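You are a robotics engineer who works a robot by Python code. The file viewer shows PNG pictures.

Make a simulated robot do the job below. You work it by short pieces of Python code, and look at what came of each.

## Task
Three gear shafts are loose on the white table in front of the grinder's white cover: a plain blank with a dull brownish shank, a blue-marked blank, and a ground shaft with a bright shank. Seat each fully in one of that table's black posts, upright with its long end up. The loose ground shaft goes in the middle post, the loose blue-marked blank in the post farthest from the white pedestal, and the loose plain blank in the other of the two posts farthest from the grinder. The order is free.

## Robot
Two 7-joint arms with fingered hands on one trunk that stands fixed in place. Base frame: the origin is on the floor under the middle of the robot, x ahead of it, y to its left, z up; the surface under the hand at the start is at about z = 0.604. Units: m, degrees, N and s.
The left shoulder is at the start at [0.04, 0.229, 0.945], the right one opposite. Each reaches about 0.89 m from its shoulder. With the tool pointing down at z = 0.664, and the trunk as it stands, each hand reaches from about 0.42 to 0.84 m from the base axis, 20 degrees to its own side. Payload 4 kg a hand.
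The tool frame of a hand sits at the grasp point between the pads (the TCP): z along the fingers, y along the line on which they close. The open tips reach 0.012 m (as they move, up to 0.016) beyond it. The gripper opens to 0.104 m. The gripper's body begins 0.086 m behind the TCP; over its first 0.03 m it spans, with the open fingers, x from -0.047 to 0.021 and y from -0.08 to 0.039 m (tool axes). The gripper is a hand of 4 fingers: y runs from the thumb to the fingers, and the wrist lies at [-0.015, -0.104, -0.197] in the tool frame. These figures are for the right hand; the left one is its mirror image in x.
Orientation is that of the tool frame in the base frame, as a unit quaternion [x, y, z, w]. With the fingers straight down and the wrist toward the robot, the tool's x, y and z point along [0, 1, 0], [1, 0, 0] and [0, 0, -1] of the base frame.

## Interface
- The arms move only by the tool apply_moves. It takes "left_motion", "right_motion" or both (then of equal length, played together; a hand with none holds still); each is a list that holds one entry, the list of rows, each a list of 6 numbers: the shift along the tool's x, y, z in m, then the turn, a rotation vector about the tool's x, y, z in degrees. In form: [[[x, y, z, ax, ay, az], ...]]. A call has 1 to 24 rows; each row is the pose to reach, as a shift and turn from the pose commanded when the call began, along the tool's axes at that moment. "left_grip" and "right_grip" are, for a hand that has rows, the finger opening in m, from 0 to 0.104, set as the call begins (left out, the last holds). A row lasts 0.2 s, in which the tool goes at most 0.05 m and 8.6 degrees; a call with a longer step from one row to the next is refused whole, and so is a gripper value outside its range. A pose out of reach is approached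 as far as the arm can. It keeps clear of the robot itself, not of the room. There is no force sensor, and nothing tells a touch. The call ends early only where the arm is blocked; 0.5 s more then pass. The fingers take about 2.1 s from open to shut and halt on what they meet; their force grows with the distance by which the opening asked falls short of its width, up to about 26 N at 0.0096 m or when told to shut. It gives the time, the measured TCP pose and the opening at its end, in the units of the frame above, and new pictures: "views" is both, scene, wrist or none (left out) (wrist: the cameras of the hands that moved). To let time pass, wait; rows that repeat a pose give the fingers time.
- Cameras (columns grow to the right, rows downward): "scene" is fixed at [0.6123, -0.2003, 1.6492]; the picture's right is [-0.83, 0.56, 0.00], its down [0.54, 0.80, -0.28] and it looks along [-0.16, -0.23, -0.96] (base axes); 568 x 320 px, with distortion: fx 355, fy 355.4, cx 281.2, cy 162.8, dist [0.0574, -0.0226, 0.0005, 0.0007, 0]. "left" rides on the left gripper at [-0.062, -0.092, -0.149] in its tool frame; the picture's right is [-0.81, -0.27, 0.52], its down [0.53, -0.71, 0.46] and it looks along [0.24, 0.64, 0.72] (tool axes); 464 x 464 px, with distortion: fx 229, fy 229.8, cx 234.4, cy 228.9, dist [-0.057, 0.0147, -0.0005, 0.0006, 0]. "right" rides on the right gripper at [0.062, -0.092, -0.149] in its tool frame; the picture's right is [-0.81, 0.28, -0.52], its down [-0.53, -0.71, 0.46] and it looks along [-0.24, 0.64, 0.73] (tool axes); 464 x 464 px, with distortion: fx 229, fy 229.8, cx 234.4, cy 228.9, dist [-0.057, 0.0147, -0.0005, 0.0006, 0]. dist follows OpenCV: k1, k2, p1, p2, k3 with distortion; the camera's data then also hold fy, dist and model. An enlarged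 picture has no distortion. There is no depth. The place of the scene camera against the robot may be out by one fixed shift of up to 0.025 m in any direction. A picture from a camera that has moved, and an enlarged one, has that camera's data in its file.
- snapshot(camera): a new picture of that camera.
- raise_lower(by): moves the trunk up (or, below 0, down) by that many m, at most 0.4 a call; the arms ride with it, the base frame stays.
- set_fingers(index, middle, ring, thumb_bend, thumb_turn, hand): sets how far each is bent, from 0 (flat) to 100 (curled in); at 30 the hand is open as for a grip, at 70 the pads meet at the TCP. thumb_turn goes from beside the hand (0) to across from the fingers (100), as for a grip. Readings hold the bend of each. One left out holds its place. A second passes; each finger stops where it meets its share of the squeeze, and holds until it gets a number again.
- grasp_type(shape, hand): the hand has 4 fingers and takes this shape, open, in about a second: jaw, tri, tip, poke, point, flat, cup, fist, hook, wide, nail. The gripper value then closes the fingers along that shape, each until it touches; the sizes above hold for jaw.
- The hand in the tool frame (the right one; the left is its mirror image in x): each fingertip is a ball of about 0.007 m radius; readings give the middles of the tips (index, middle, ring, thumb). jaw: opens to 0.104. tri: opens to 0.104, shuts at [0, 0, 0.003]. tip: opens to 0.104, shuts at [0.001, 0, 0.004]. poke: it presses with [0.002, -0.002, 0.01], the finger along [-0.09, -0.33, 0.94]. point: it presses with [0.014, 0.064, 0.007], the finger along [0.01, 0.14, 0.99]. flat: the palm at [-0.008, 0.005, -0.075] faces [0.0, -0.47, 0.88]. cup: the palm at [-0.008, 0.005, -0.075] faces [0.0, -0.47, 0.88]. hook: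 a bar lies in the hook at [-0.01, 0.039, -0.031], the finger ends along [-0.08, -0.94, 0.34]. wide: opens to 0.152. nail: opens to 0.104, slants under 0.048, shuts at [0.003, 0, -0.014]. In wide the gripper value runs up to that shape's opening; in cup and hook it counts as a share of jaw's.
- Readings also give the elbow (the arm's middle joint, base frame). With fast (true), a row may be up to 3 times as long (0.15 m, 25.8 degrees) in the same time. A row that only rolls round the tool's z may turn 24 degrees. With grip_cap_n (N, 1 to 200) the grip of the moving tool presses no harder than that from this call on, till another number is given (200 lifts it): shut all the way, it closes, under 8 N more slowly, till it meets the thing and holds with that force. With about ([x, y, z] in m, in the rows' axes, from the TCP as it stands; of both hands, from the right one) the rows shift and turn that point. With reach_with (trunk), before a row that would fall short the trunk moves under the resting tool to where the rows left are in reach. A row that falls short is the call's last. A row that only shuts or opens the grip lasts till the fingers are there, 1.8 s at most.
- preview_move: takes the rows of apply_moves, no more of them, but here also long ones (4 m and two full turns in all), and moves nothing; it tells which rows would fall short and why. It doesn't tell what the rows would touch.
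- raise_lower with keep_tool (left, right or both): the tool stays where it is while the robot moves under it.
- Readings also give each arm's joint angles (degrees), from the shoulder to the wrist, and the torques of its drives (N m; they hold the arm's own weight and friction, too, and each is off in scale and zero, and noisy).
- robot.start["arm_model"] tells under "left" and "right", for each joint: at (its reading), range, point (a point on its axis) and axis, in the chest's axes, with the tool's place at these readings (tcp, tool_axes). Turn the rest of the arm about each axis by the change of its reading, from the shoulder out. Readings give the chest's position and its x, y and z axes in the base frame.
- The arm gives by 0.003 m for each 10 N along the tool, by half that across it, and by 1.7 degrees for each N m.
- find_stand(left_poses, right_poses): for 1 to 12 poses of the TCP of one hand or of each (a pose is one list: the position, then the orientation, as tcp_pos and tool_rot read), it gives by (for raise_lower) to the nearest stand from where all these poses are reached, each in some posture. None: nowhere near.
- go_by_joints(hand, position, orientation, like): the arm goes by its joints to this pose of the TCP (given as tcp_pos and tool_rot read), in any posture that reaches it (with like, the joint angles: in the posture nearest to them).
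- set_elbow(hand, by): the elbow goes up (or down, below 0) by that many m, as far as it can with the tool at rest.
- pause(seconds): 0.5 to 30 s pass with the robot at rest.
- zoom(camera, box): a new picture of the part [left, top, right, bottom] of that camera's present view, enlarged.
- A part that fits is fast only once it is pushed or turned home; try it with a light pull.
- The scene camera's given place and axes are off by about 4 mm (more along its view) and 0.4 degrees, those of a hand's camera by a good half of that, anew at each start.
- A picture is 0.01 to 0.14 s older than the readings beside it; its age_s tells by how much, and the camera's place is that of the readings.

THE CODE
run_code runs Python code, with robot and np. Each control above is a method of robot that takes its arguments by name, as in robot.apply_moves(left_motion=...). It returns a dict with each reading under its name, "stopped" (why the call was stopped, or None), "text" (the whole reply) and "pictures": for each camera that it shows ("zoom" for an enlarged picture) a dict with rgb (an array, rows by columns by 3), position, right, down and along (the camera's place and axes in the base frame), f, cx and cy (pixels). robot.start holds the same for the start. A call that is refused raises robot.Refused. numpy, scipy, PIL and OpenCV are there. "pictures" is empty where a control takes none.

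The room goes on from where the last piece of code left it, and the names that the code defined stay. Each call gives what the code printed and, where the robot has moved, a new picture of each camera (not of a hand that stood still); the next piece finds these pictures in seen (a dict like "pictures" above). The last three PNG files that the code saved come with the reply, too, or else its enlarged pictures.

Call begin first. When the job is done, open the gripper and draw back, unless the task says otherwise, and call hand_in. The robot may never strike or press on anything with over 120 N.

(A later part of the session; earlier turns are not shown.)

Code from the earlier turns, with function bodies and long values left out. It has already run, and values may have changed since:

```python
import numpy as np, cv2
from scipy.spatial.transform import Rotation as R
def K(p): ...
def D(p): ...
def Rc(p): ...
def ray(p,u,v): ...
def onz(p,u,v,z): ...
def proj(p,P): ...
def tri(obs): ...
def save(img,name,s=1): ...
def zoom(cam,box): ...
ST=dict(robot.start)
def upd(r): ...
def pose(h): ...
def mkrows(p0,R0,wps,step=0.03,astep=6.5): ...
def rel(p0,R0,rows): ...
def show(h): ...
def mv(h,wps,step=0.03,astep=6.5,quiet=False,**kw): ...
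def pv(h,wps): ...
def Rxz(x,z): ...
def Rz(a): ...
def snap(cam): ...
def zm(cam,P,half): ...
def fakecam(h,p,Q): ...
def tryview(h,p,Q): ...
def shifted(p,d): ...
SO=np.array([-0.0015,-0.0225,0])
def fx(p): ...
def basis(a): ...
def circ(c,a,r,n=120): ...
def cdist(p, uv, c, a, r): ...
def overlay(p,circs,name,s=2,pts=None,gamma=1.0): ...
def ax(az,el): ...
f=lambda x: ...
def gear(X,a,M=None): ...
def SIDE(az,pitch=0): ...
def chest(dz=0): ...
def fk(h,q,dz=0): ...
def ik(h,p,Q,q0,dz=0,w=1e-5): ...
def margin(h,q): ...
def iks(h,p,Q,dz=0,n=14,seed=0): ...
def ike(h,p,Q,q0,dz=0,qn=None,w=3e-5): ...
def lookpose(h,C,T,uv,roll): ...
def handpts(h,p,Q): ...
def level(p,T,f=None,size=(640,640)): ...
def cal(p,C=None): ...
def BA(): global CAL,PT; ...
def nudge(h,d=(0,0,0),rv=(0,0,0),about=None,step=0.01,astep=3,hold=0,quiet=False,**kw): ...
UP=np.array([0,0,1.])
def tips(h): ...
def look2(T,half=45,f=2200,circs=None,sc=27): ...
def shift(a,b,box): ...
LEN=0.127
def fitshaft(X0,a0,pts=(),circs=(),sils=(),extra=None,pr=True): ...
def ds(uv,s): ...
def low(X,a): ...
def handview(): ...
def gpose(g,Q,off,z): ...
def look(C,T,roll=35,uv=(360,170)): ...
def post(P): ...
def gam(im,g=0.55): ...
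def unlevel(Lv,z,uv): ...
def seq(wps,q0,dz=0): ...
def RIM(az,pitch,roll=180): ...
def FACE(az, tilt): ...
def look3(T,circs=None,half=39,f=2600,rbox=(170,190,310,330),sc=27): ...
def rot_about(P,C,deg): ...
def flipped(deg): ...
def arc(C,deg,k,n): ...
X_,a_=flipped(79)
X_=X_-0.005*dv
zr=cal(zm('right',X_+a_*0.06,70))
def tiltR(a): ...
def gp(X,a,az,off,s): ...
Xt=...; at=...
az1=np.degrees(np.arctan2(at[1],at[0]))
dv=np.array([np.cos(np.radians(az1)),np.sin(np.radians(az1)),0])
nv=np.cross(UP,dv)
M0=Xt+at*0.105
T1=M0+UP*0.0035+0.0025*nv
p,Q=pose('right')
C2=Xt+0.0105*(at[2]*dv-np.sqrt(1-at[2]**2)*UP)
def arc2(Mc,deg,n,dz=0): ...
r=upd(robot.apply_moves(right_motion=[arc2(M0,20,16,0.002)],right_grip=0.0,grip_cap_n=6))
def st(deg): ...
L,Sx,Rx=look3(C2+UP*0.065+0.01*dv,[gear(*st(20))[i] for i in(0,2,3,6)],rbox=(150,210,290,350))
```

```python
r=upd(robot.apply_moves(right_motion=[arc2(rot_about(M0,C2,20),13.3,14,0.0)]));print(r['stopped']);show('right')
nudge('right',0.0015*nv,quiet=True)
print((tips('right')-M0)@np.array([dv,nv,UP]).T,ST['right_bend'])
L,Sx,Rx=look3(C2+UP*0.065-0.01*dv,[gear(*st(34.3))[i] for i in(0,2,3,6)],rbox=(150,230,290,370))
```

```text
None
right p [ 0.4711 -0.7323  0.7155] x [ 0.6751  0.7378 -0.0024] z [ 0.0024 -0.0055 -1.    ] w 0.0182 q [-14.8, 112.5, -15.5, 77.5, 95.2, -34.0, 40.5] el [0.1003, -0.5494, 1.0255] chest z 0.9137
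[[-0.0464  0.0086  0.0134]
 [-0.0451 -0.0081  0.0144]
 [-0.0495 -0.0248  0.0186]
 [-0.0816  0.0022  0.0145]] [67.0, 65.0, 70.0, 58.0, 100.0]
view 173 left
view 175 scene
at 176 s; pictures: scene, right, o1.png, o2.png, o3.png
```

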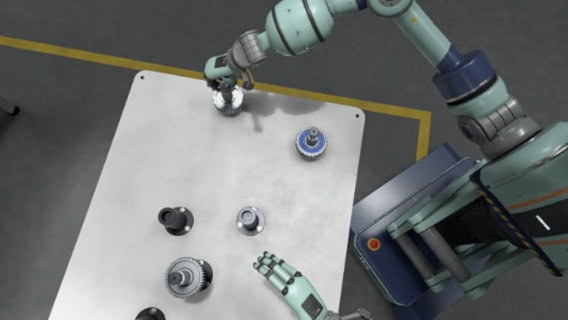

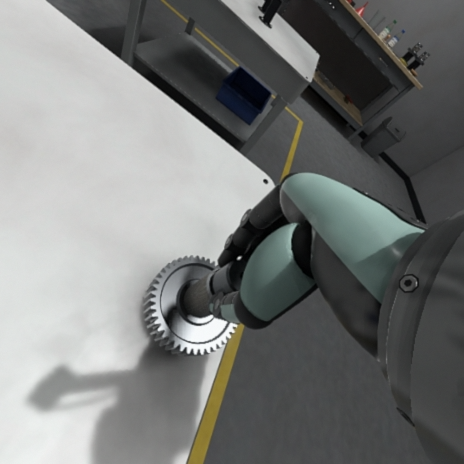

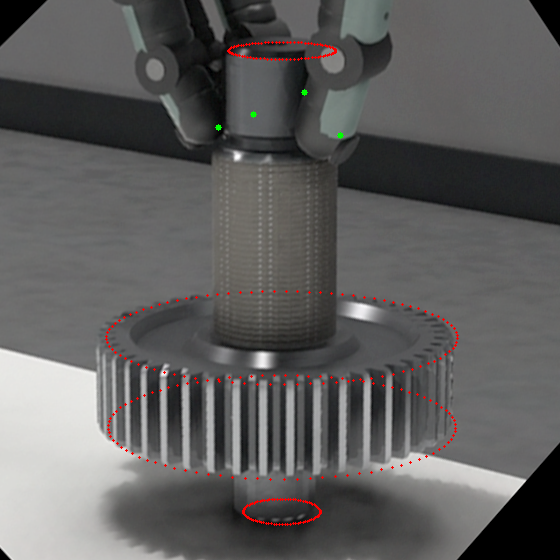

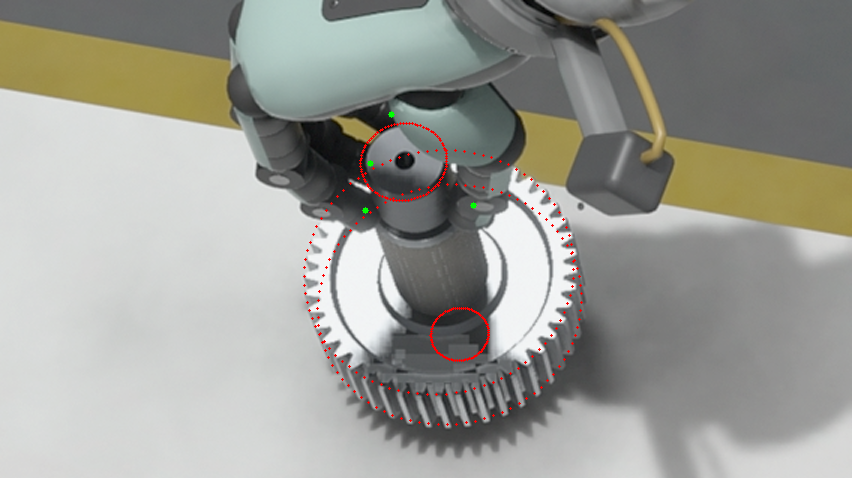

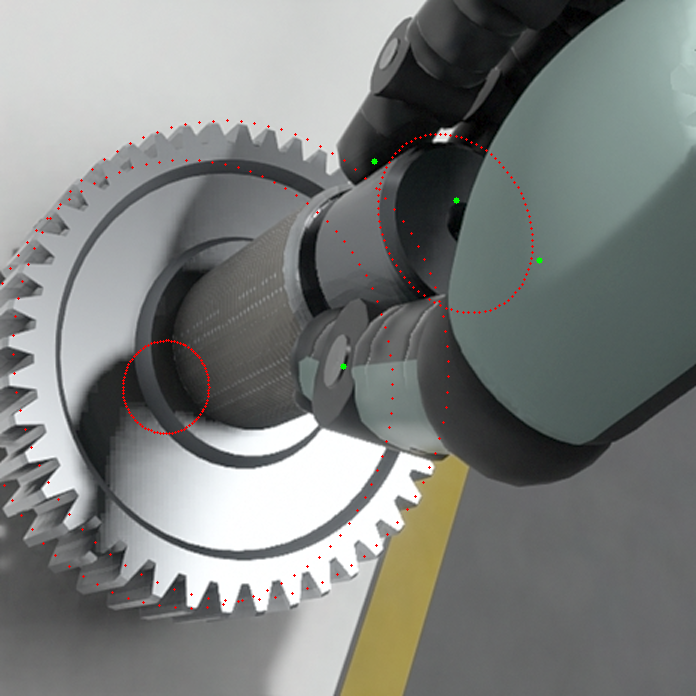

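```python
nudge('right',hold=8,right_grip=0.065,grip_cap_n=200)
nudge('right',[0,0,0.05],step=0.01,quiet=True);nudge('right',[-0.0,0.04,0.12],step=0.025)
upd(robot.raise_lower(by=0.04));show('right')
U=st(34.3)[0];print(U)
q,e=ike('right',[0.50,-0.66,0.90],SIDE(18),[30,100,-70,95,-65,-45,-105]);print(q,e)
r=upd(robot.go_by_joints(hand='right',position=[0.50,-0.66,0.90],orientation=SIDE(18).as_quat().tolist(),like=[float(x) for x in q]));print(r['stopped']);show('right')
L,Sx=look2(U+UP*0.065,half=39,f=2600,circs=[gear(U,UP)[i] for i in(0,2,3,6)])
```

```text
right p [ 0.4713 -0.7308  0.7149] x [ 0.6751  0.7378 -0.0037] z [-0.0037 -0.0016 -1.    ] w 0.067 q [-15.1, 112.6, -15.2, 77.5, 95.4, -34.3, 40.5] el [0.1, -0.5486, 1.0293] chest z 0.9137
right p [ 0.4702 -0.6898  0.8855] x [ 0.6751  0.7378 -0.0026] z [-0.001  -0.0026 -1.    ] w 0.067 q [-1.1, 123.5, -12.1, 79.0, 105.6, -52.4, 34.3] el [0.0738, -0.5194, 1.0962] chest z 0.9115
right p [ 0.4706 -0.6917  0.9242] x [ 0.6751  0.7378 -0.0037] z [-0.0037 -0.0016 -1.    ] w 0.067 q [-1.0, 123.6, -12.2, 78.8, 105.9, -52.4, 34.0] el [0.0717, -0.5213, 1.136] chest z 0.9512
[ 0.4667 -0.7309  0.6041]
[  17.7411  112.3207  -52.7982  101.5977  -53.2381  -36.9618 -105.2846] 2.2481669842834483e-05
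None
right p [ 0.4997 -0.6602  0.9004] x [-0.0018  0.0026  1.    ] z [0.9516 0.3073 0.001 ] w 0.067 q [19.0, 114.0, -55.8, 103.2, -54.7, -39.2, -103.0] el [0.0189, -0.5565, 1.0718] chest z 0.9549
view 177 left
view 179 scene
at 188 s; pictures: scene, right, left, o1.png, o2.png
```

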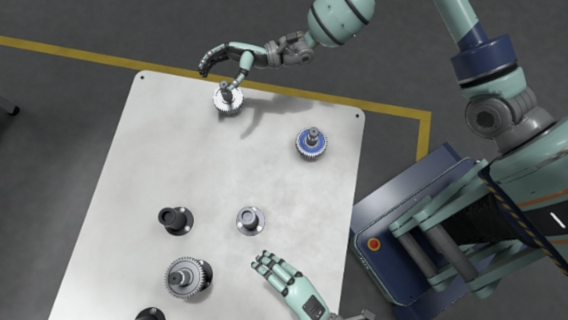

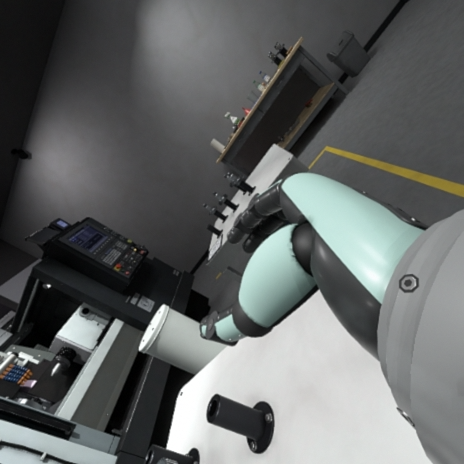

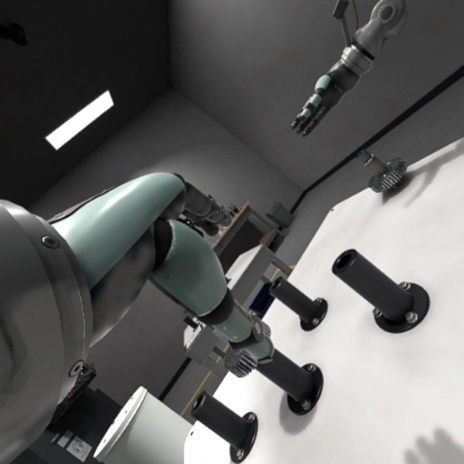

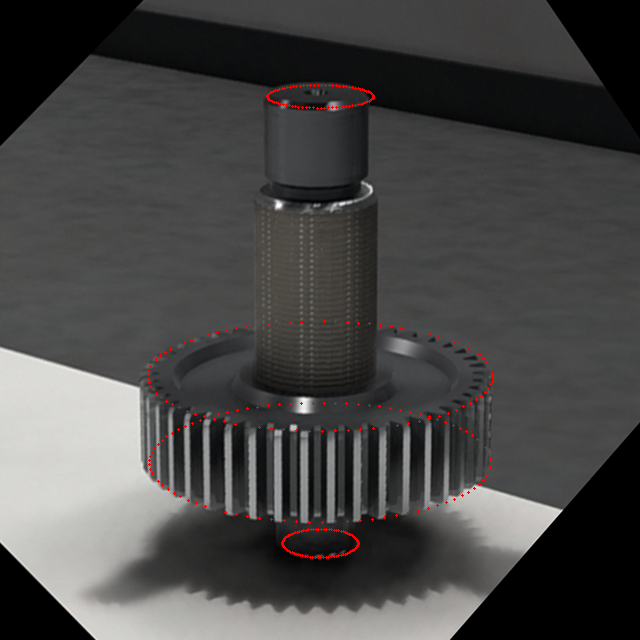

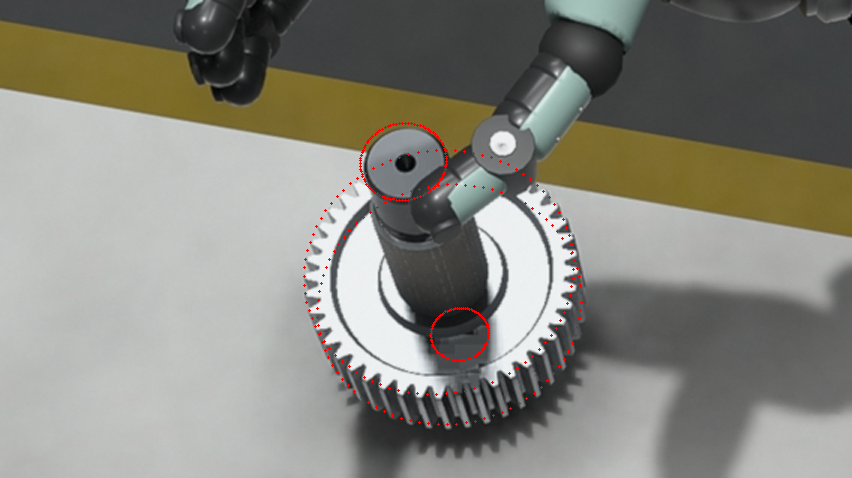

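```python
g=onz(Sx,*ds((405,162),1.5),0.731);print(g)
upd(robot.set_fingers(index=52,middle=52,ring=52,thumb_bend=35,thumb_turn=100,hand='right'));upd(robot.pause(seconds=0.5));print(ST['right_bend'])
AZ=18
mv('right',gpose(g,SIDE(AZ),(-0.002,-0.036),0.79))
mv('right',gpose(g,SIDE(AZ),(-0.002,-0.036),0.703),step=0.012)
p,Q=pose('right');pt=gpose(g,Q,(0.0,-0.052),0.702)[0];nudge('right',pt-p,step=0.004)
p,Q=pose('right');print('shaft in tool',Q.inv().apply(np.array([g[0],g[1],p[2]])-p))
L,Sx=look2(U+UP*0.075,half=39,f=2600,circs=[gear(g-UP*LEN,UP)[i] for i in(0,6)])
save(handview(),'o3.png')
```

```text
[ 0.4662 -0.7305  0.731 ]
[52.0, 52.0, 52.0, 33.0, 98.0]
right p [ 0.5005 -0.7196  0.7897] x [ 0.0016 -0.0012  1.    ] z [ 0.9503  0.3113 -0.0012] w 0.0693 q [14.8, 97.9, -58.4, 82.2, -73.7, -41.6, -88.9] el [0.0518, -0.5746, 0.9789] chest z 0.9546
right p [ 0.5005 -0.7233  0.7026] x [ 0.0016 -0.0012  1.    ] z [ 0.9503  0.3113 -0.0012] w 0.0693 q [12.9, 85.4, -58.2, 70.4, -81.4, -44.6, -86.4] el [0.0707, -0.5694, 0.9057] chest z 0.9546
right p [ 0.5166 -0.7139  0.7013] x [ 0.0016 -0.0012  1.    ] z [ 0.9503  0.3113 -0.0012] w 0.0693 q [14.7, 83.7, -56.8, 70.4, -81.1, -42.1, -89.2] el [0.0735, -0.5663, 0.8972] chest z 0.9546
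shaft in tool [-0.0001  0.     -0.0531]
view 181 left
view 183 scene
view 185 scene
at 195 s; pictures: scene, right, o1.png, o2.png, o3.png
```

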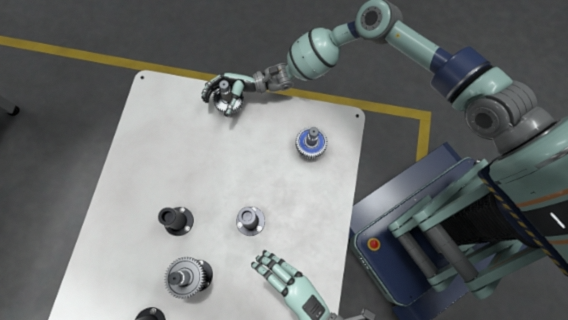

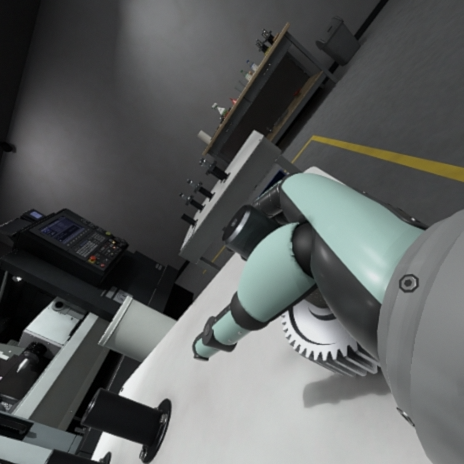

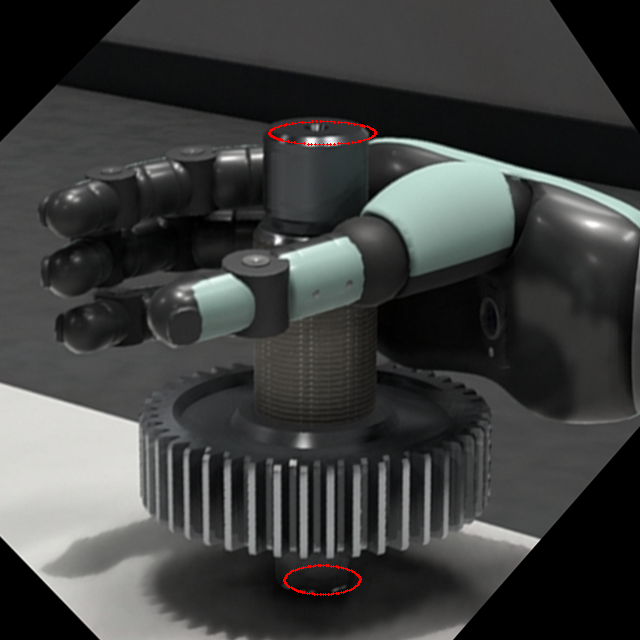

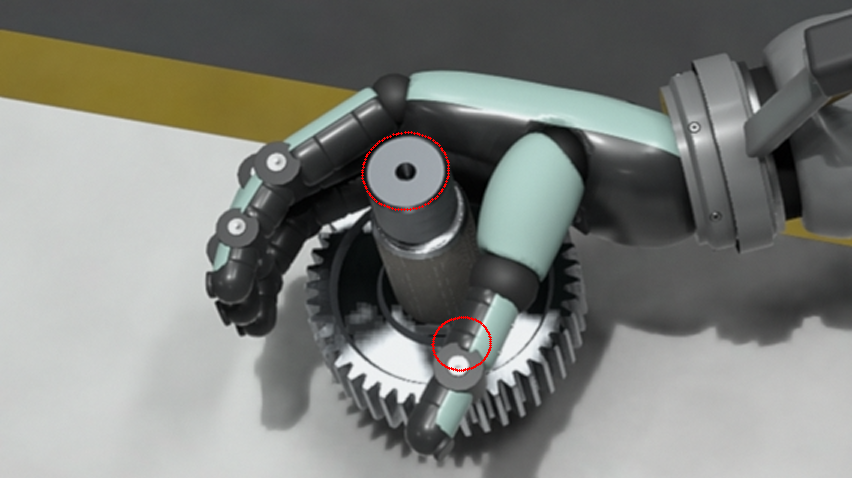

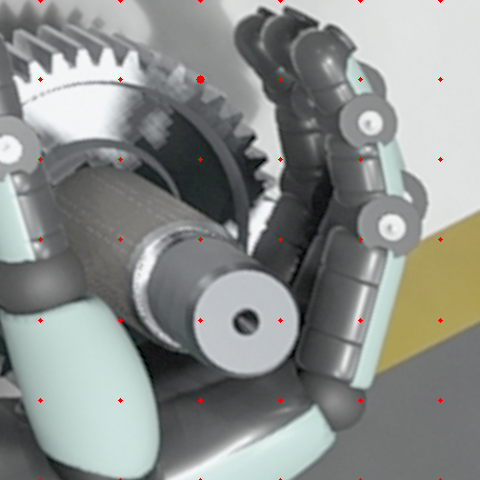

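```python
def wrap():
    for b in(72,82,90):
        upd(robot.set_fingers(index=b+(4 if b>75 else 0),middle=b,ring=b,hand='right'))
    upd(robot.set_fingers(index=100,middle=100,ring=100,hand='right'));upd(robot.pause(seconds=1));print(ST['right_bend'],ST['right_fingertips'])
    upd(robot.set_fingers(thumb_bend=100,hand='right'));upd(robot.pause(seconds=2));print(ST['right_bend'],ST['right_fingertips'],ST['right_joint torques'])
nudge('right',Q.apply([0,0,0.005])-UP*0.002,step=0.003)
wrap()
L,Sx=look2(U+UP*0.075,half=39,f=2600,circs=[gear(g-UP*LEN,UP)[i] for i in(0,6)])
```

```text
right p [ 0.5209 -0.7122  0.7006] x [ 0.0016 -0.0012  1.    ] z [ 0.9503  0.3113 -0.0012] w 0.0693 q [15.1, 82.9, -56.6, 69.8, -81.5, -41.5, -89.5] el [0.0763, -0.5685, 0.894] chest z 0.9546
[92.0, 96.0, 94.0, 33.0, 99.0] [[0.0044, -0.0162, -0.0434], [-0.0101, -0.0168, -0.051], [-0.0244, -0.0185, -0.0531], [0.0007, -0.0535, 0.0037]]
[94.0, 97.0, 94.0, 82.0, 96.0] [[0.0061, -0.0101, -0.0491], [-0.0099, -0.0177, -0.0517], [-0.0243, -0.0191, -0.0523], [0.0046, 0.0134, -0.016]] [7.08, 18.2, 4.57, -1.32, 0.22, -0.82, -0.23]
view 187 left
view 189 scene
at 205 s; pictures: scene, right, o1.png, o2.png
```

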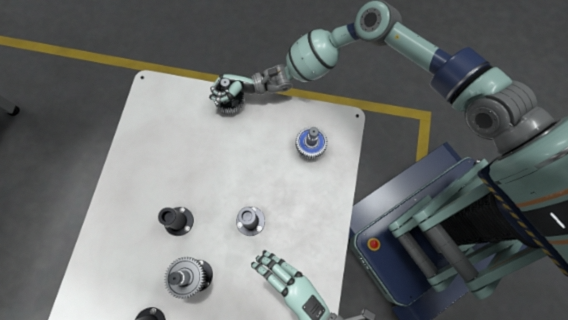

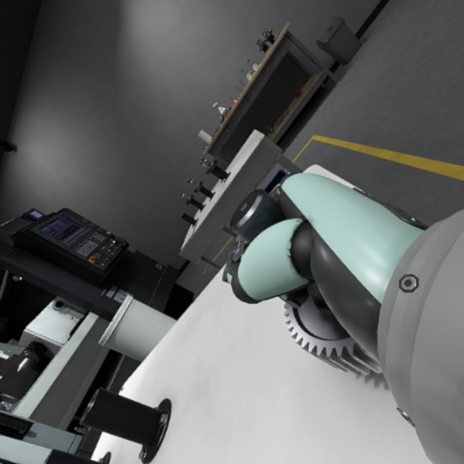

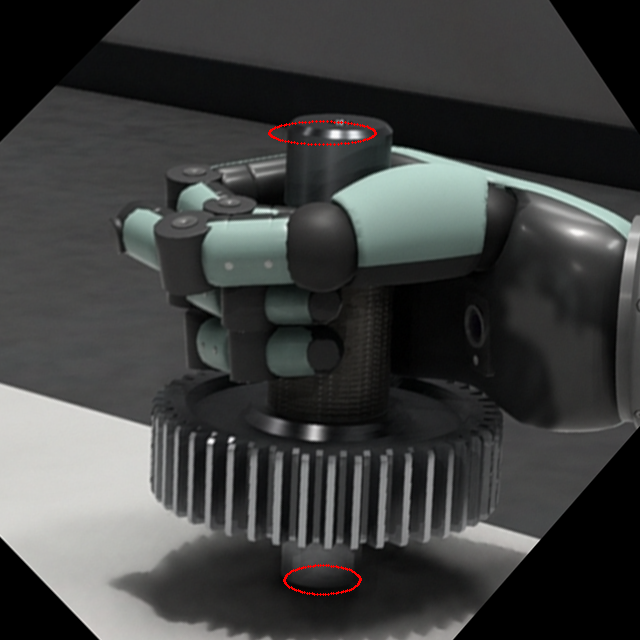

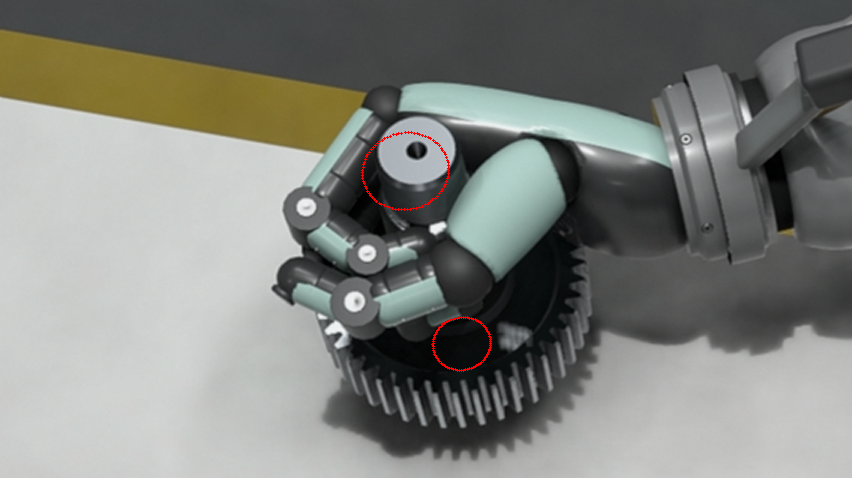

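```python
def smooth(h,pb,Qb=None,vmax=0.009,**kw):
    p0,R0=pose(h);Qb=Qb or R0;pb=np.array(pb,float);dist=np.linalg.norm(pb-p0);rv=(R0.inv()*Qb).as_rotvec()
    n=int(min(24,max(5,np.ceil(dist/vmax)+3)))
    v=np.ones(n);k=min(3,n//2)
    for i in range(k): v[i]=v[-1-i]=(i+1)/(k+1)
    t=np.cumsum(v)/v.sum()
    r=upd(robot.apply_moves(**{h+'_motion':[rel(p0,R0,[(p0+(pb-p0)*s,R0*R.from_rotvec(rv*s)) for s in t])]},**kw))
    if r['stopped']:print('STOPPED',r['stopped'])
    show(h);print('   ',ST['right_bend'],ST['right_joint torques']);return r
HB=[200,160,300,260];hs=[zoom('right',HB)]
smooth('right',pose('right')[0]+UP*0.015,vmax=0.004);hs.append(zoom('right',HB))
smooth('right',pose('right')[0]+[0.05,0.075,0.0],vmax=0.008);hs.append(zoom('right',HB))
save(np.hstack([h['rgb'] for h in hs]),'o3.png')
p,Q=pose('right');T=p+Q.apply([-0.03,0,-0.063])
f1=zm('left',T,45);L=level(cal(f1),T,2200);overlay(L,[gear(p+Q.apply([-0.097,0,-0.063]),UP)[i] for i in(0,6)],'o1.png',s=1)
```

```text
right p [ 0.5213 -0.7135  0.7126] x [-0.0135 -0.005   0.9999] z [0.9497 0.3128 0.0144] w 0.0252 q [15.0, 84.5, -56.3, 71.5, -80.4, -42.1, -89.6] el [0.0704, -0.5686, 0.903] chest z 0.9548
    [95.0, 98.0, 94.0, 82.0, 95.0] [11.12, 22.22, 8.12, -0.88, 0.12, -2.11, -0.24]
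right p [ 0.5714 -0.6359  0.7134] x [-0.0112 -0.0018  0.9999] z [0.9497 0.3129 0.0112] w 0.0251 q [18.7, 80.3, -52.7, 81.4, -66.8, -39.5, -112.7] el [0.0857, -0.5616, 0.8822] chest z 0.9548
    [94.0, 98.0, 94.0, 80.0, 93.0] [13.45, 18.38, 9.79, 1.71, -0.7, -2.11, -0.04]
view 191 left
at 210 s; pictures: scene, right, o3.png, o1.png
```

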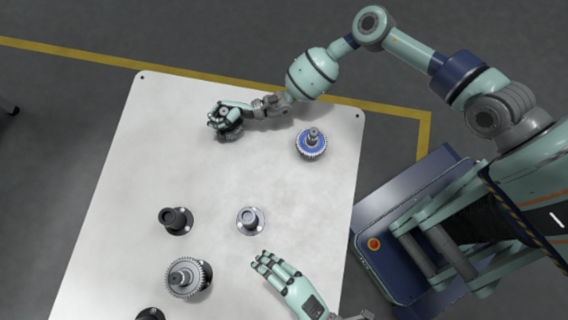

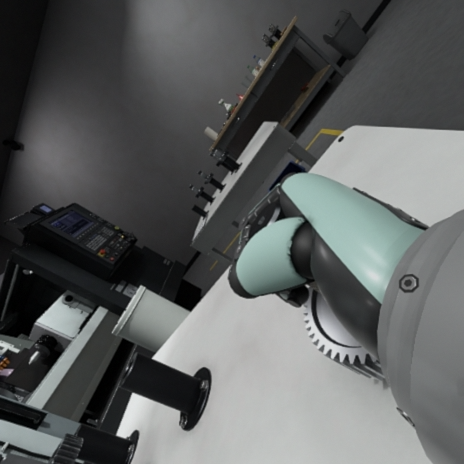

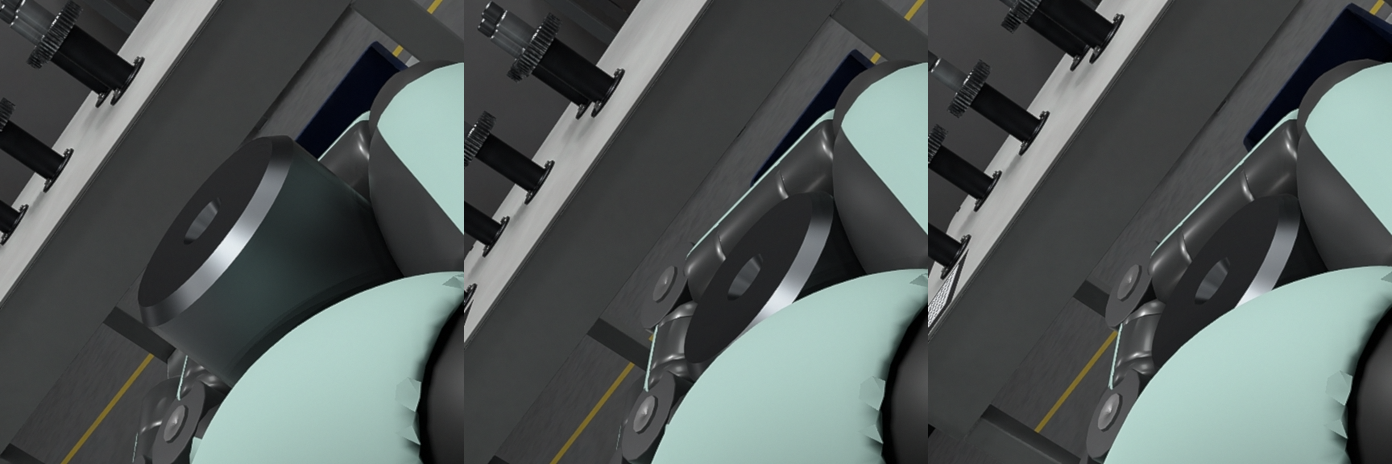

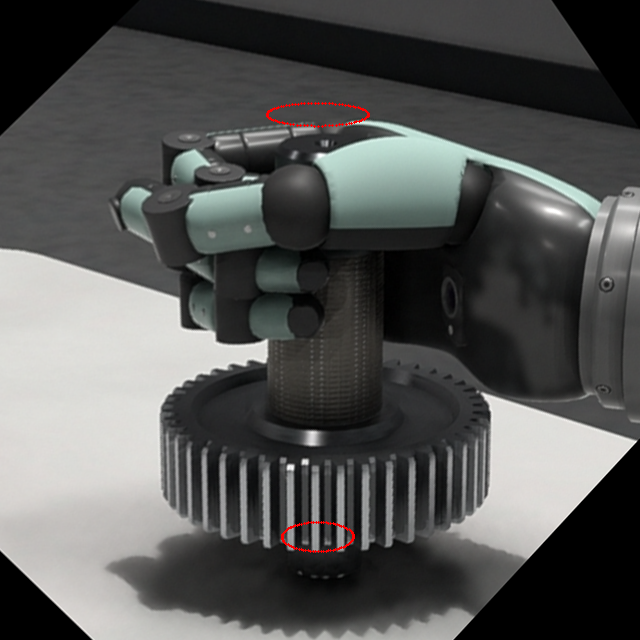

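```python
nudge('right',-UP*0.002,quiet=True)
upd(robot.set_fingers(thumb_bend=35,thumb_turn=100,hand='right'));upd(robot.pause(seconds=1.5))
upd(robot.set_fingers(index=40,middle=84,ring=84,hand='right'));upd(robot.pause(seconds=2));print(ST['right_bend']);show('right')
p,Q=pose('right');nudge('right',UP*(0.700-p[2]),step=0.003)
im0=handview()
upd(robot.set_fingers(middle=100,ring=100,hand='right'));upd(robot.pause(seconds=1));print(ST['right_bend'],ST['right_fingertips'])
im1=handview()
upd(robot.set_fingers(thumb_bend=100,hand='right'));upd(robot.pause(seconds=2));print(ST['right_bend'],ST['right_fingertips'],ST['right_joint torques'])
im2=handview()
save(np.hstack([im0,im1,im2]),'o3.png')
p,Q=pose('right');T=p+Q.apply([-0.03,0,-0.063])
f1=zm('left',T,45);L=level(cal(f1),T,2200);overlay(L,[gear(p+Q.apply([-0.097,0,-0.063]),UP)[i] for i in(0,6)],'o1.png',s=1,gamma=0.7)
```

```text
[53.0, 84.0, 84.0, 34.0, 100.0]
right p [ 0.5714 -0.6363  0.71  ] x [ 0.0032 -0.0023  1.    ] z [ 0.9498  0.3129 -0.0023] w 0.0703 q [18.8, 80.3, -52.8, 81.3, -66.1, -38.7, -113.4] el [0.0873, -0.5632, 0.8843] chest z 0.9541
right p [ 0.5705 -0.6376  0.7017] x [ 0.0049 -0.0035  1.    ] z [ 0.9503  0.3113 -0.0035] w 0.0843 q [18.6, 79.1, -52.9, 80.0, -67.5, -38.9, -112.5] el [0.0853, -0.5602, 0.8727] chest z 0.9541
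view 193 scene
[40.0, 95.0, 95.0, 34.0, 100.0] [[0.0059, 0.046, 0.0041], [-0.0107, -0.0139, -0.0503], [-0.0238, -0.018, -0.0548], [-0.0187, -0.0497, 0.0017]]
view 195 scene
[40.0, 95.0, 95.0, 100.0, 86.0] [[0.0059, 0.046, 0.0041], [-0.0107, -0.0134, -0.0491], [-0.0242, -0.0167, -0.0544], [0.0197, 0.0337, -0.0293]] [8.34, 14.56, 5.48, 1.67, -0.13, -0.62, 0.01]
view 197 scene
view 199 left
at 223 s; pictures: scene, right, o3.png, o1.png
```

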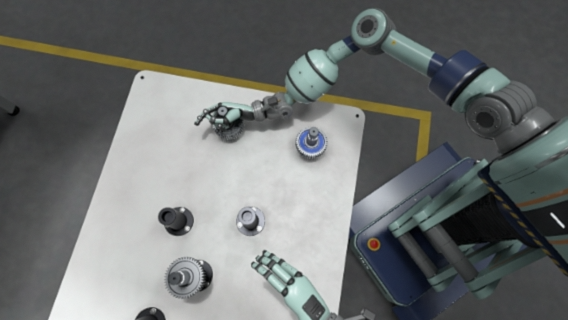

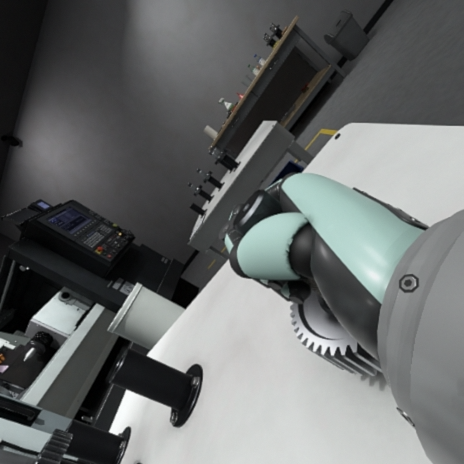

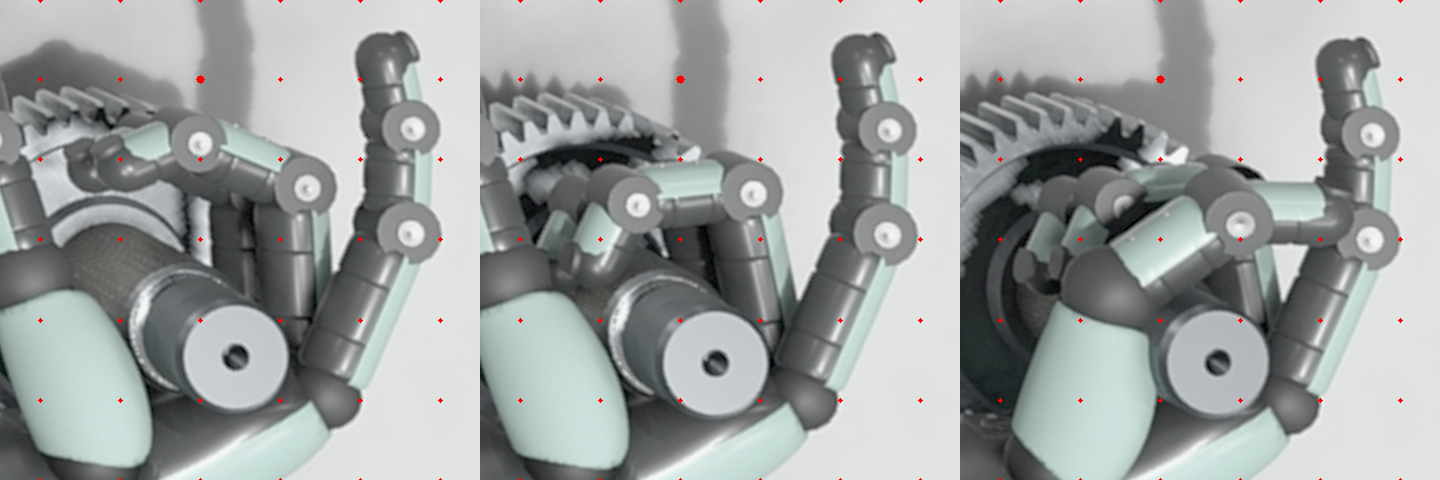

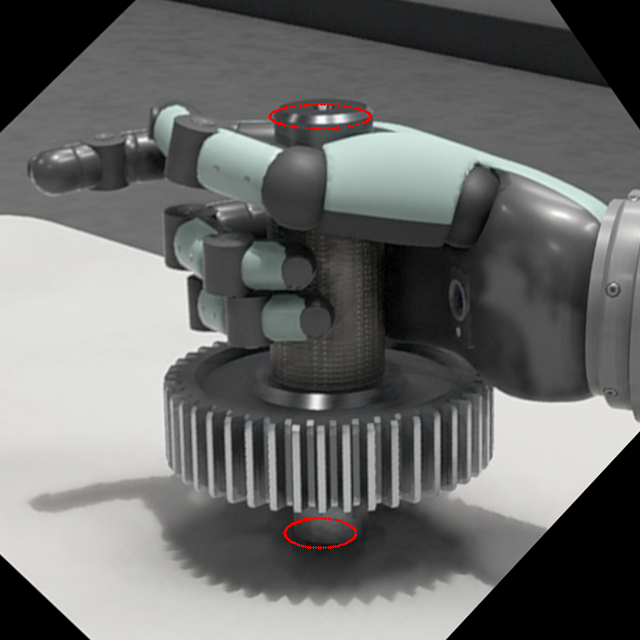

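```python
upd(robot.set_fingers(thumb_bend=35,thumb_turn=97,hand='right'));upd(robot.pause(seconds=1.5))
upd(robot.set_fingers(index=50,middle=50,ring=50,hand='right'));upd(robot.pause(seconds=2.5));print(ST['right_bend'],ST['right_fingertips'])
p,Q=pose('right');nudge('right',Q.apply([0,0.004,-0.022])+UP*0.003,step=0.005,quiet=True)
nudge('right',UP*0.12,step=0.015,quiet=True)
mv('right',([0.60,-0.56,0.90],SIDE(25)))
upd(robot.grasp_type(shape='hook',hand='right'));upd(robot.pause(seconds=1));ims=[handview()];print(ST['right_gripper_width'],ST['right_bend'],ST['right_fingertips'])
for w in(0.06,0.03,0.0):
    nudge('right',hold=8,right_grip=w,quiet=True);print(w,ST['right_gripper_width'],ST['right_bend'],ST['right_fingertips']);ims.append(handview())
save(np.vstack([np.hstack(ims[:2]),np.hstack(ims[2:])]),'o1.png')
```

```text
[50.0, 50.0, 50.0, 36.0, 98.0] [[0.0059, 0.0338, 0.0042], [-0.0118, 0.0331, 0.0038], [-0.0277, 0.033, -0.0002], [0.0, -0.0535, 0.0028]]
right p [ 0.6008 -0.5603  0.9008] x [0.0055 0.0012 1.    ] z [ 0.9088  0.4171 -0.0055] w 0.0721 q [23.3, 94.3, -37.2, 102.9, -30.2, -27.0, -146.2] el [0.0598, -0.5754, 0.971] chest z 0.9541
view 201 scene
0.0403 [59.0, 53.0, 58.0, 75.0, 13.0] [[0.0079, 0.033, -0.0164], [-0.0096, 0.0366, -0.0099], [-0.0287, 0.0307, -0.0163], [0.0487, 0.0492, -0.0421]]
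0.06 0.0228 [79.0, 76.0, 78.0, 74.0, 13.0] [[0.0068, 0.0144, -0.03], [-0.0102, 0.0149, -0.0258], [-0.0273, 0.0102, -0.0298], [0.0507, 0.0485, -0.0417]]
view 203 scene
0.03 0.0118 [87.0, 85.0, 85.0, 73.0, 13.0] [[0.0064, 0.0066, -0.0416], [-0.0104, 0.0066, -0.0383], [-0.0269, 0.0043, -0.0425], [0.0507, 0.0485, -0.0417]]
view 205 scene
0.0 0.0001 [100.0, 100.0, 100.0, 75.0, 14.0] [[0.0081, 0.0, -0.0622], [-0.0103, 0.0007, -0.0611], [-0.027, -0.0013, -0.064], [0.0436, 0.0509, -0.042]]
view 207 scene
at 245 s; pictures: scene, right, o1.png
```

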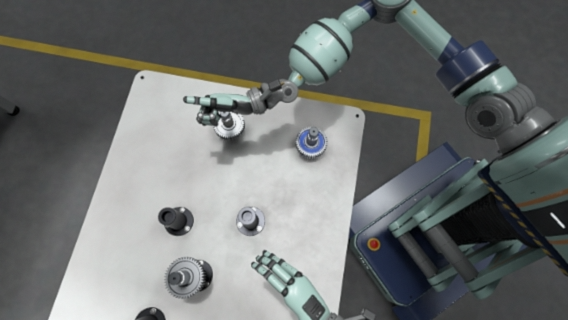

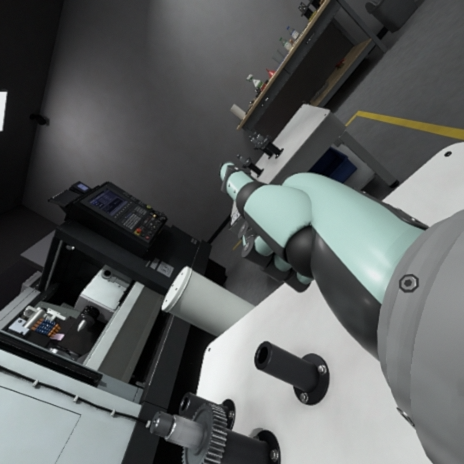

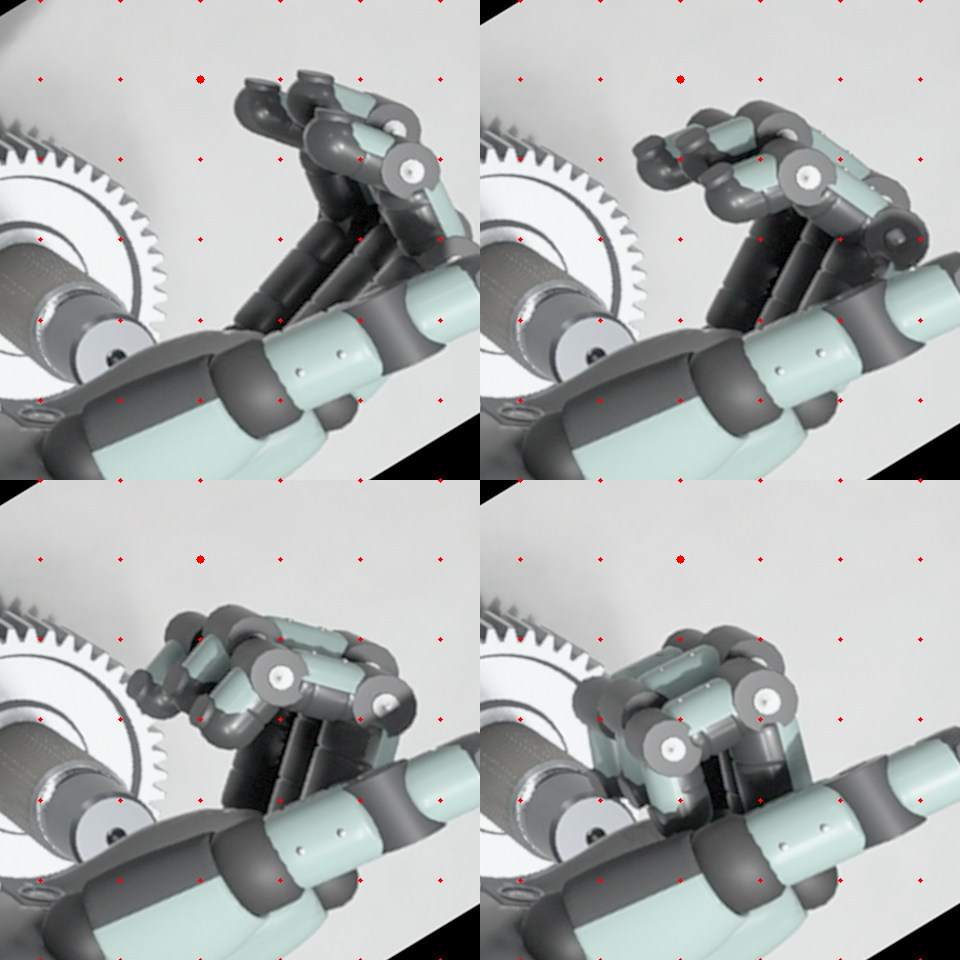

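```python
nudge('right',hold=10,right_grip=0.104,quiet=True);print(ST['right_gripper_width'],ST['right_bend'],ST['right_fingertips'])
sg=cal(zm('scene',np.array([0.51,-0.655,0.69])-SO,27));g0=np.array([0.511,-0.656,0.604])
overlay(sg,[gear(g0,UP)[i] for i in(3,6)],'o2.png',s=1.5)
f1=zm('left',g0+UP*0.065,39);overlay(level(cal(f1),g0+UP*0.065,2400),[gear(g0,UP)[i] for i in(0,3,6)],'o1.png',s=1)
p,Q=pose('right');T=p+Q.apply([0,0.01,-0.05]);f1=zm('left',T,45);Lh=level(cal(f1),T,1800)
overlay(Lh,[gear(p+Q.apply([-0.096,0.025,-0.046]),UP)[i] for i in(3,4,5,6)],'o3.png',s=1,gamma=0.7,pts=tips('right'))
```

```text
0.04 [60.0, 53.0, 58.0, 78.0, 13.0] [[0.0084, 0.0325, -0.0167], [-0.0096, 0.0375, -0.0097], [-0.0297, 0.0311, -0.0149], [0.0487, 0.0483, -0.0424]]
view 209 scene
view 211 left
view 213 left
at 248 s; pictures: scene, right, o2.png, o1.png, o3.png
```

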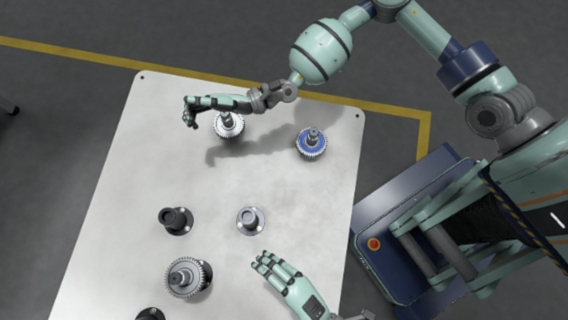

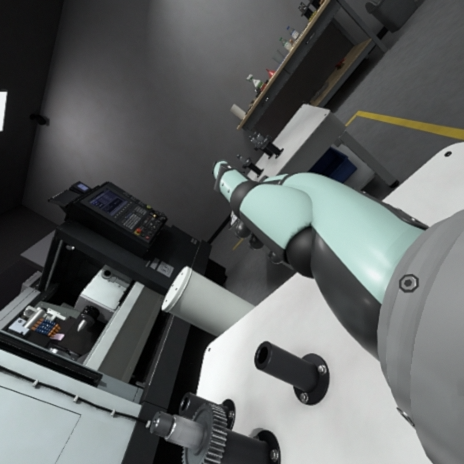

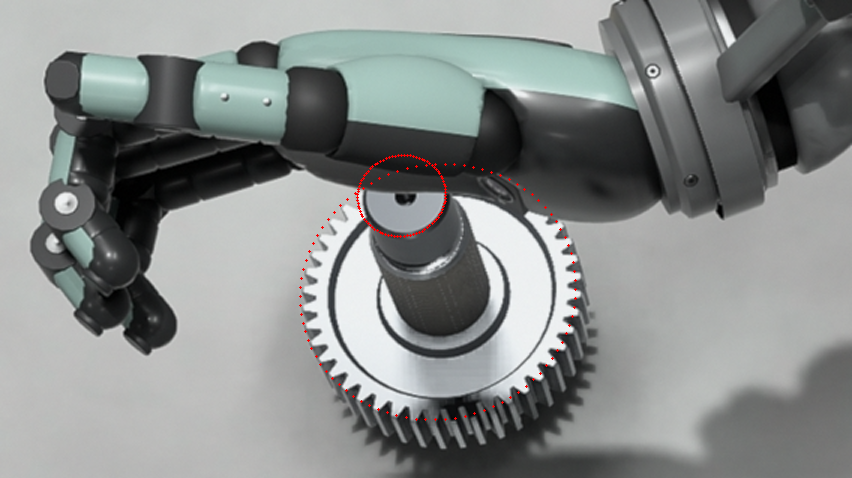

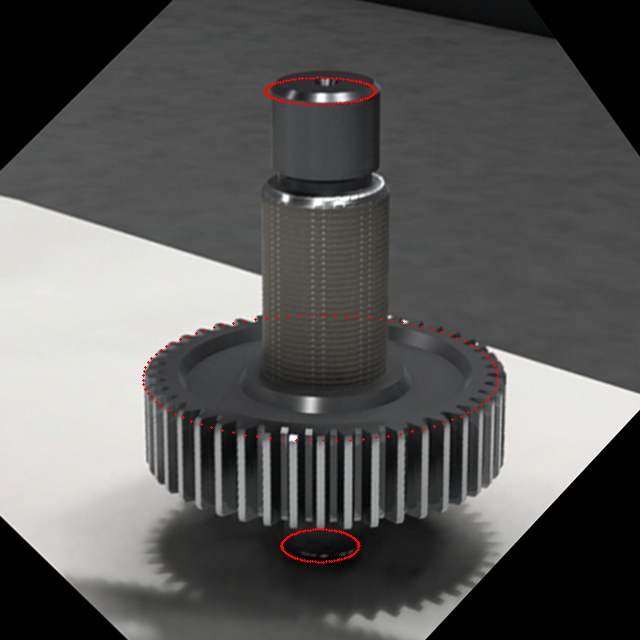

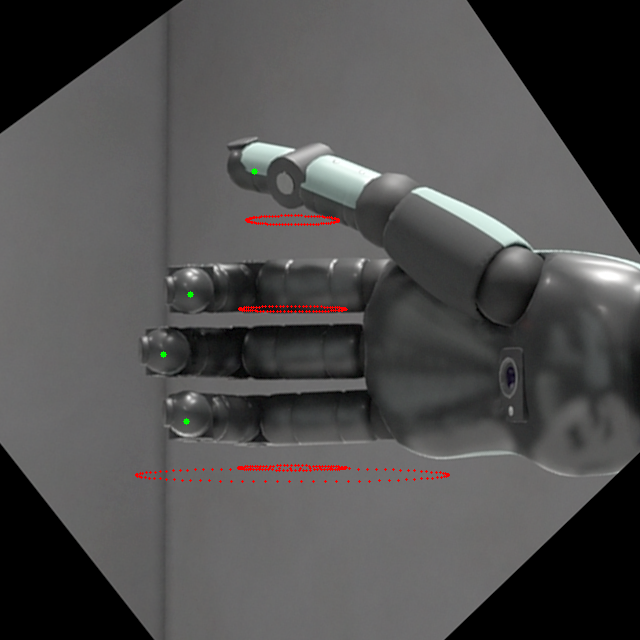

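```python
g=onz(sg,*ds((405,197),1.5),0.731);print(g);AZ=26
mv('right',gpose(g,SIDE(AZ),(0.008,-0.038),0.79))
mv('right',gpose(g,SIDE(AZ),(0.008,-0.038),0.712),step=0.012)
p,Q=pose('right');pt=gpose(g,Q,(0.012,-0.039),0.703)[0];nudge('right',pt-p,step=0.004,quiet=True)
p,Q=pose('right');pt=gpose(g,Q,(0.024,-0.042),0.703)[0];nudge('right',pt-p,step=0.003)
p,Q=pose('right');print('shaft in tool',Q.inv().apply(np.array([g[0],g[1],p[2]])-p))
L,Sx=look2(g-UP*0.045,half=39,f=2400,circs=[gear(g-UP*LEN,UP)[i] for i in(0,6)])
save(handview(),'o3.png')
```

```text
[ 0.5103 -0.6549  0.731 ]
right p [ 0.5418 -0.6313  0.7901] x [-0.0031  0.0007  1.    ] z [0.8995 0.437  0.0024] w 0.04 q [15.9, 94.9, -52.5, 90.5, -73.3, -38.0, -98.8] el [0.0545, -0.5755, 0.9655] chest z 0.9541
right p [ 0.5418 -0.6296  0.7116] x [-0.0017  0.0011  1.    ] z [0.8957 0.4447 0.0011] w 0.04 q [13.6, 84.5, -53.4, 81.1, -82.3, -41.0, -95.5] el [0.0712, -0.5691, 0.9034] chest z 0.9541
right p [ 0.5366 -0.6145  0.7029] x [-0.0017  0.0011  1.    ] z [0.8957 0.4447 0.0011] w 0.04 q [12.3, 84.4, -53.7, 83.8, -79.6, -43.1, -99.1] el [0.0694, -0.5708, 0.9009] chest z 0.9541
shaft in tool [ 0.      0.0245 -0.0415]
view 215 left
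view 217 scene
view 219 scene
at 254 s; pictures: scene, right, o1.png, o2.png, o3.png
```

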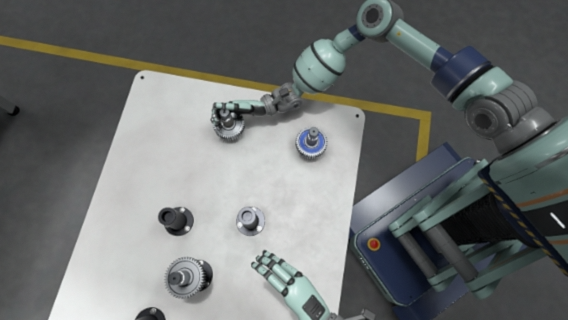

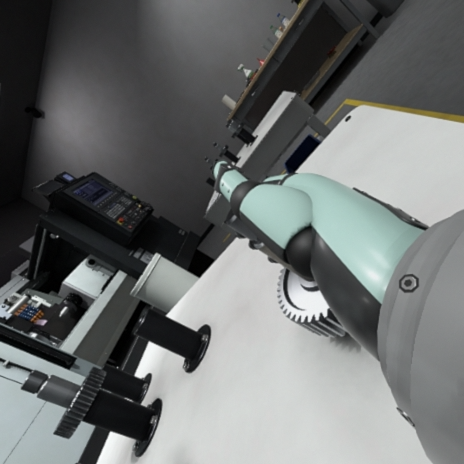

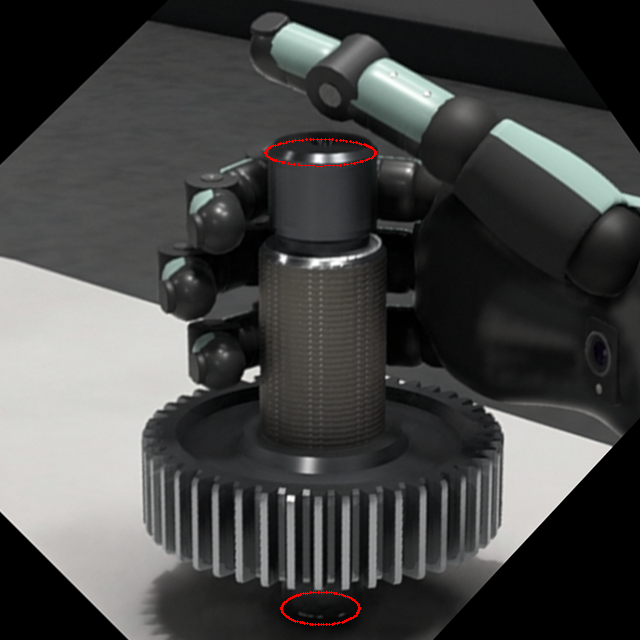

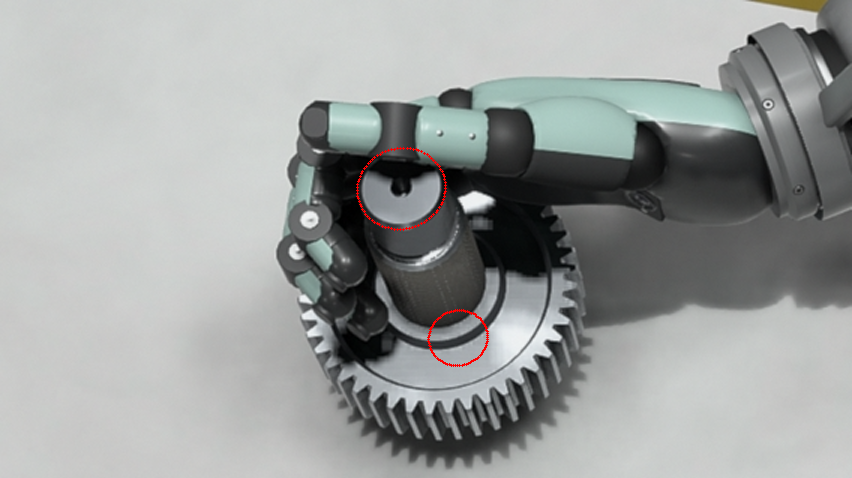

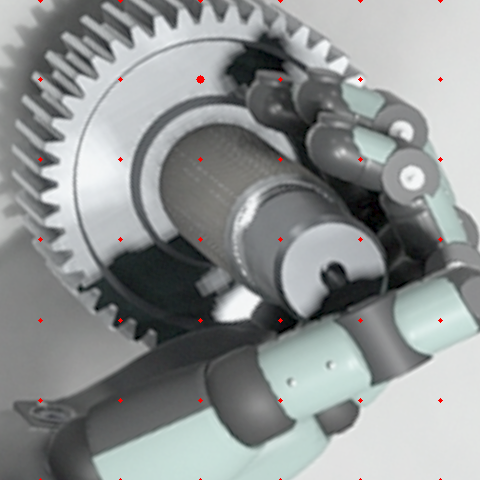

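```python
nudge('right',Q.apply([0,0,0.007]),step=0.003,quiet=True)
nudge('right',hold=10,right_grip=0.0,grip_cap_n=200);print(ST['right_bend'],ST['right_fingertips'],ST['right_joint torques'])
L,Sx=look2(g-UP*0.045,half=39,f=2400,circs=[gear(g-UP*LEN,UP)[i] for i in(0,6)])
save(handview(),'o3.png')
```

```text
right p [ 0.5439 -0.6126  0.7059] x [-0.0044  0.0062  1.    ] z [0.8943 0.4474 0.0011] w 0.0187 q [13.2, 83.6, -53.1, 83.3, -80.0, -42.1, -99.8] el [0.0733, -0.5681, 0.899] chest z 0.9541
[84.0, 83.0, 78.0, 73.0, 13.0] [[0.0076, 0.005, -0.0354], [-0.0099, 0.0048, -0.0322], [-0.0268, 0.0082, -0.0298], [0.0507, 0.0479, -0.0428]] [6.21, 14.56, 3.04, 0.89, -0.24, -0.08, -0.15]
view 221 left
view 223 scene
view 225 scene
at 258 s; pictures: scene, right, o1.png, o2.png, o3.png
```

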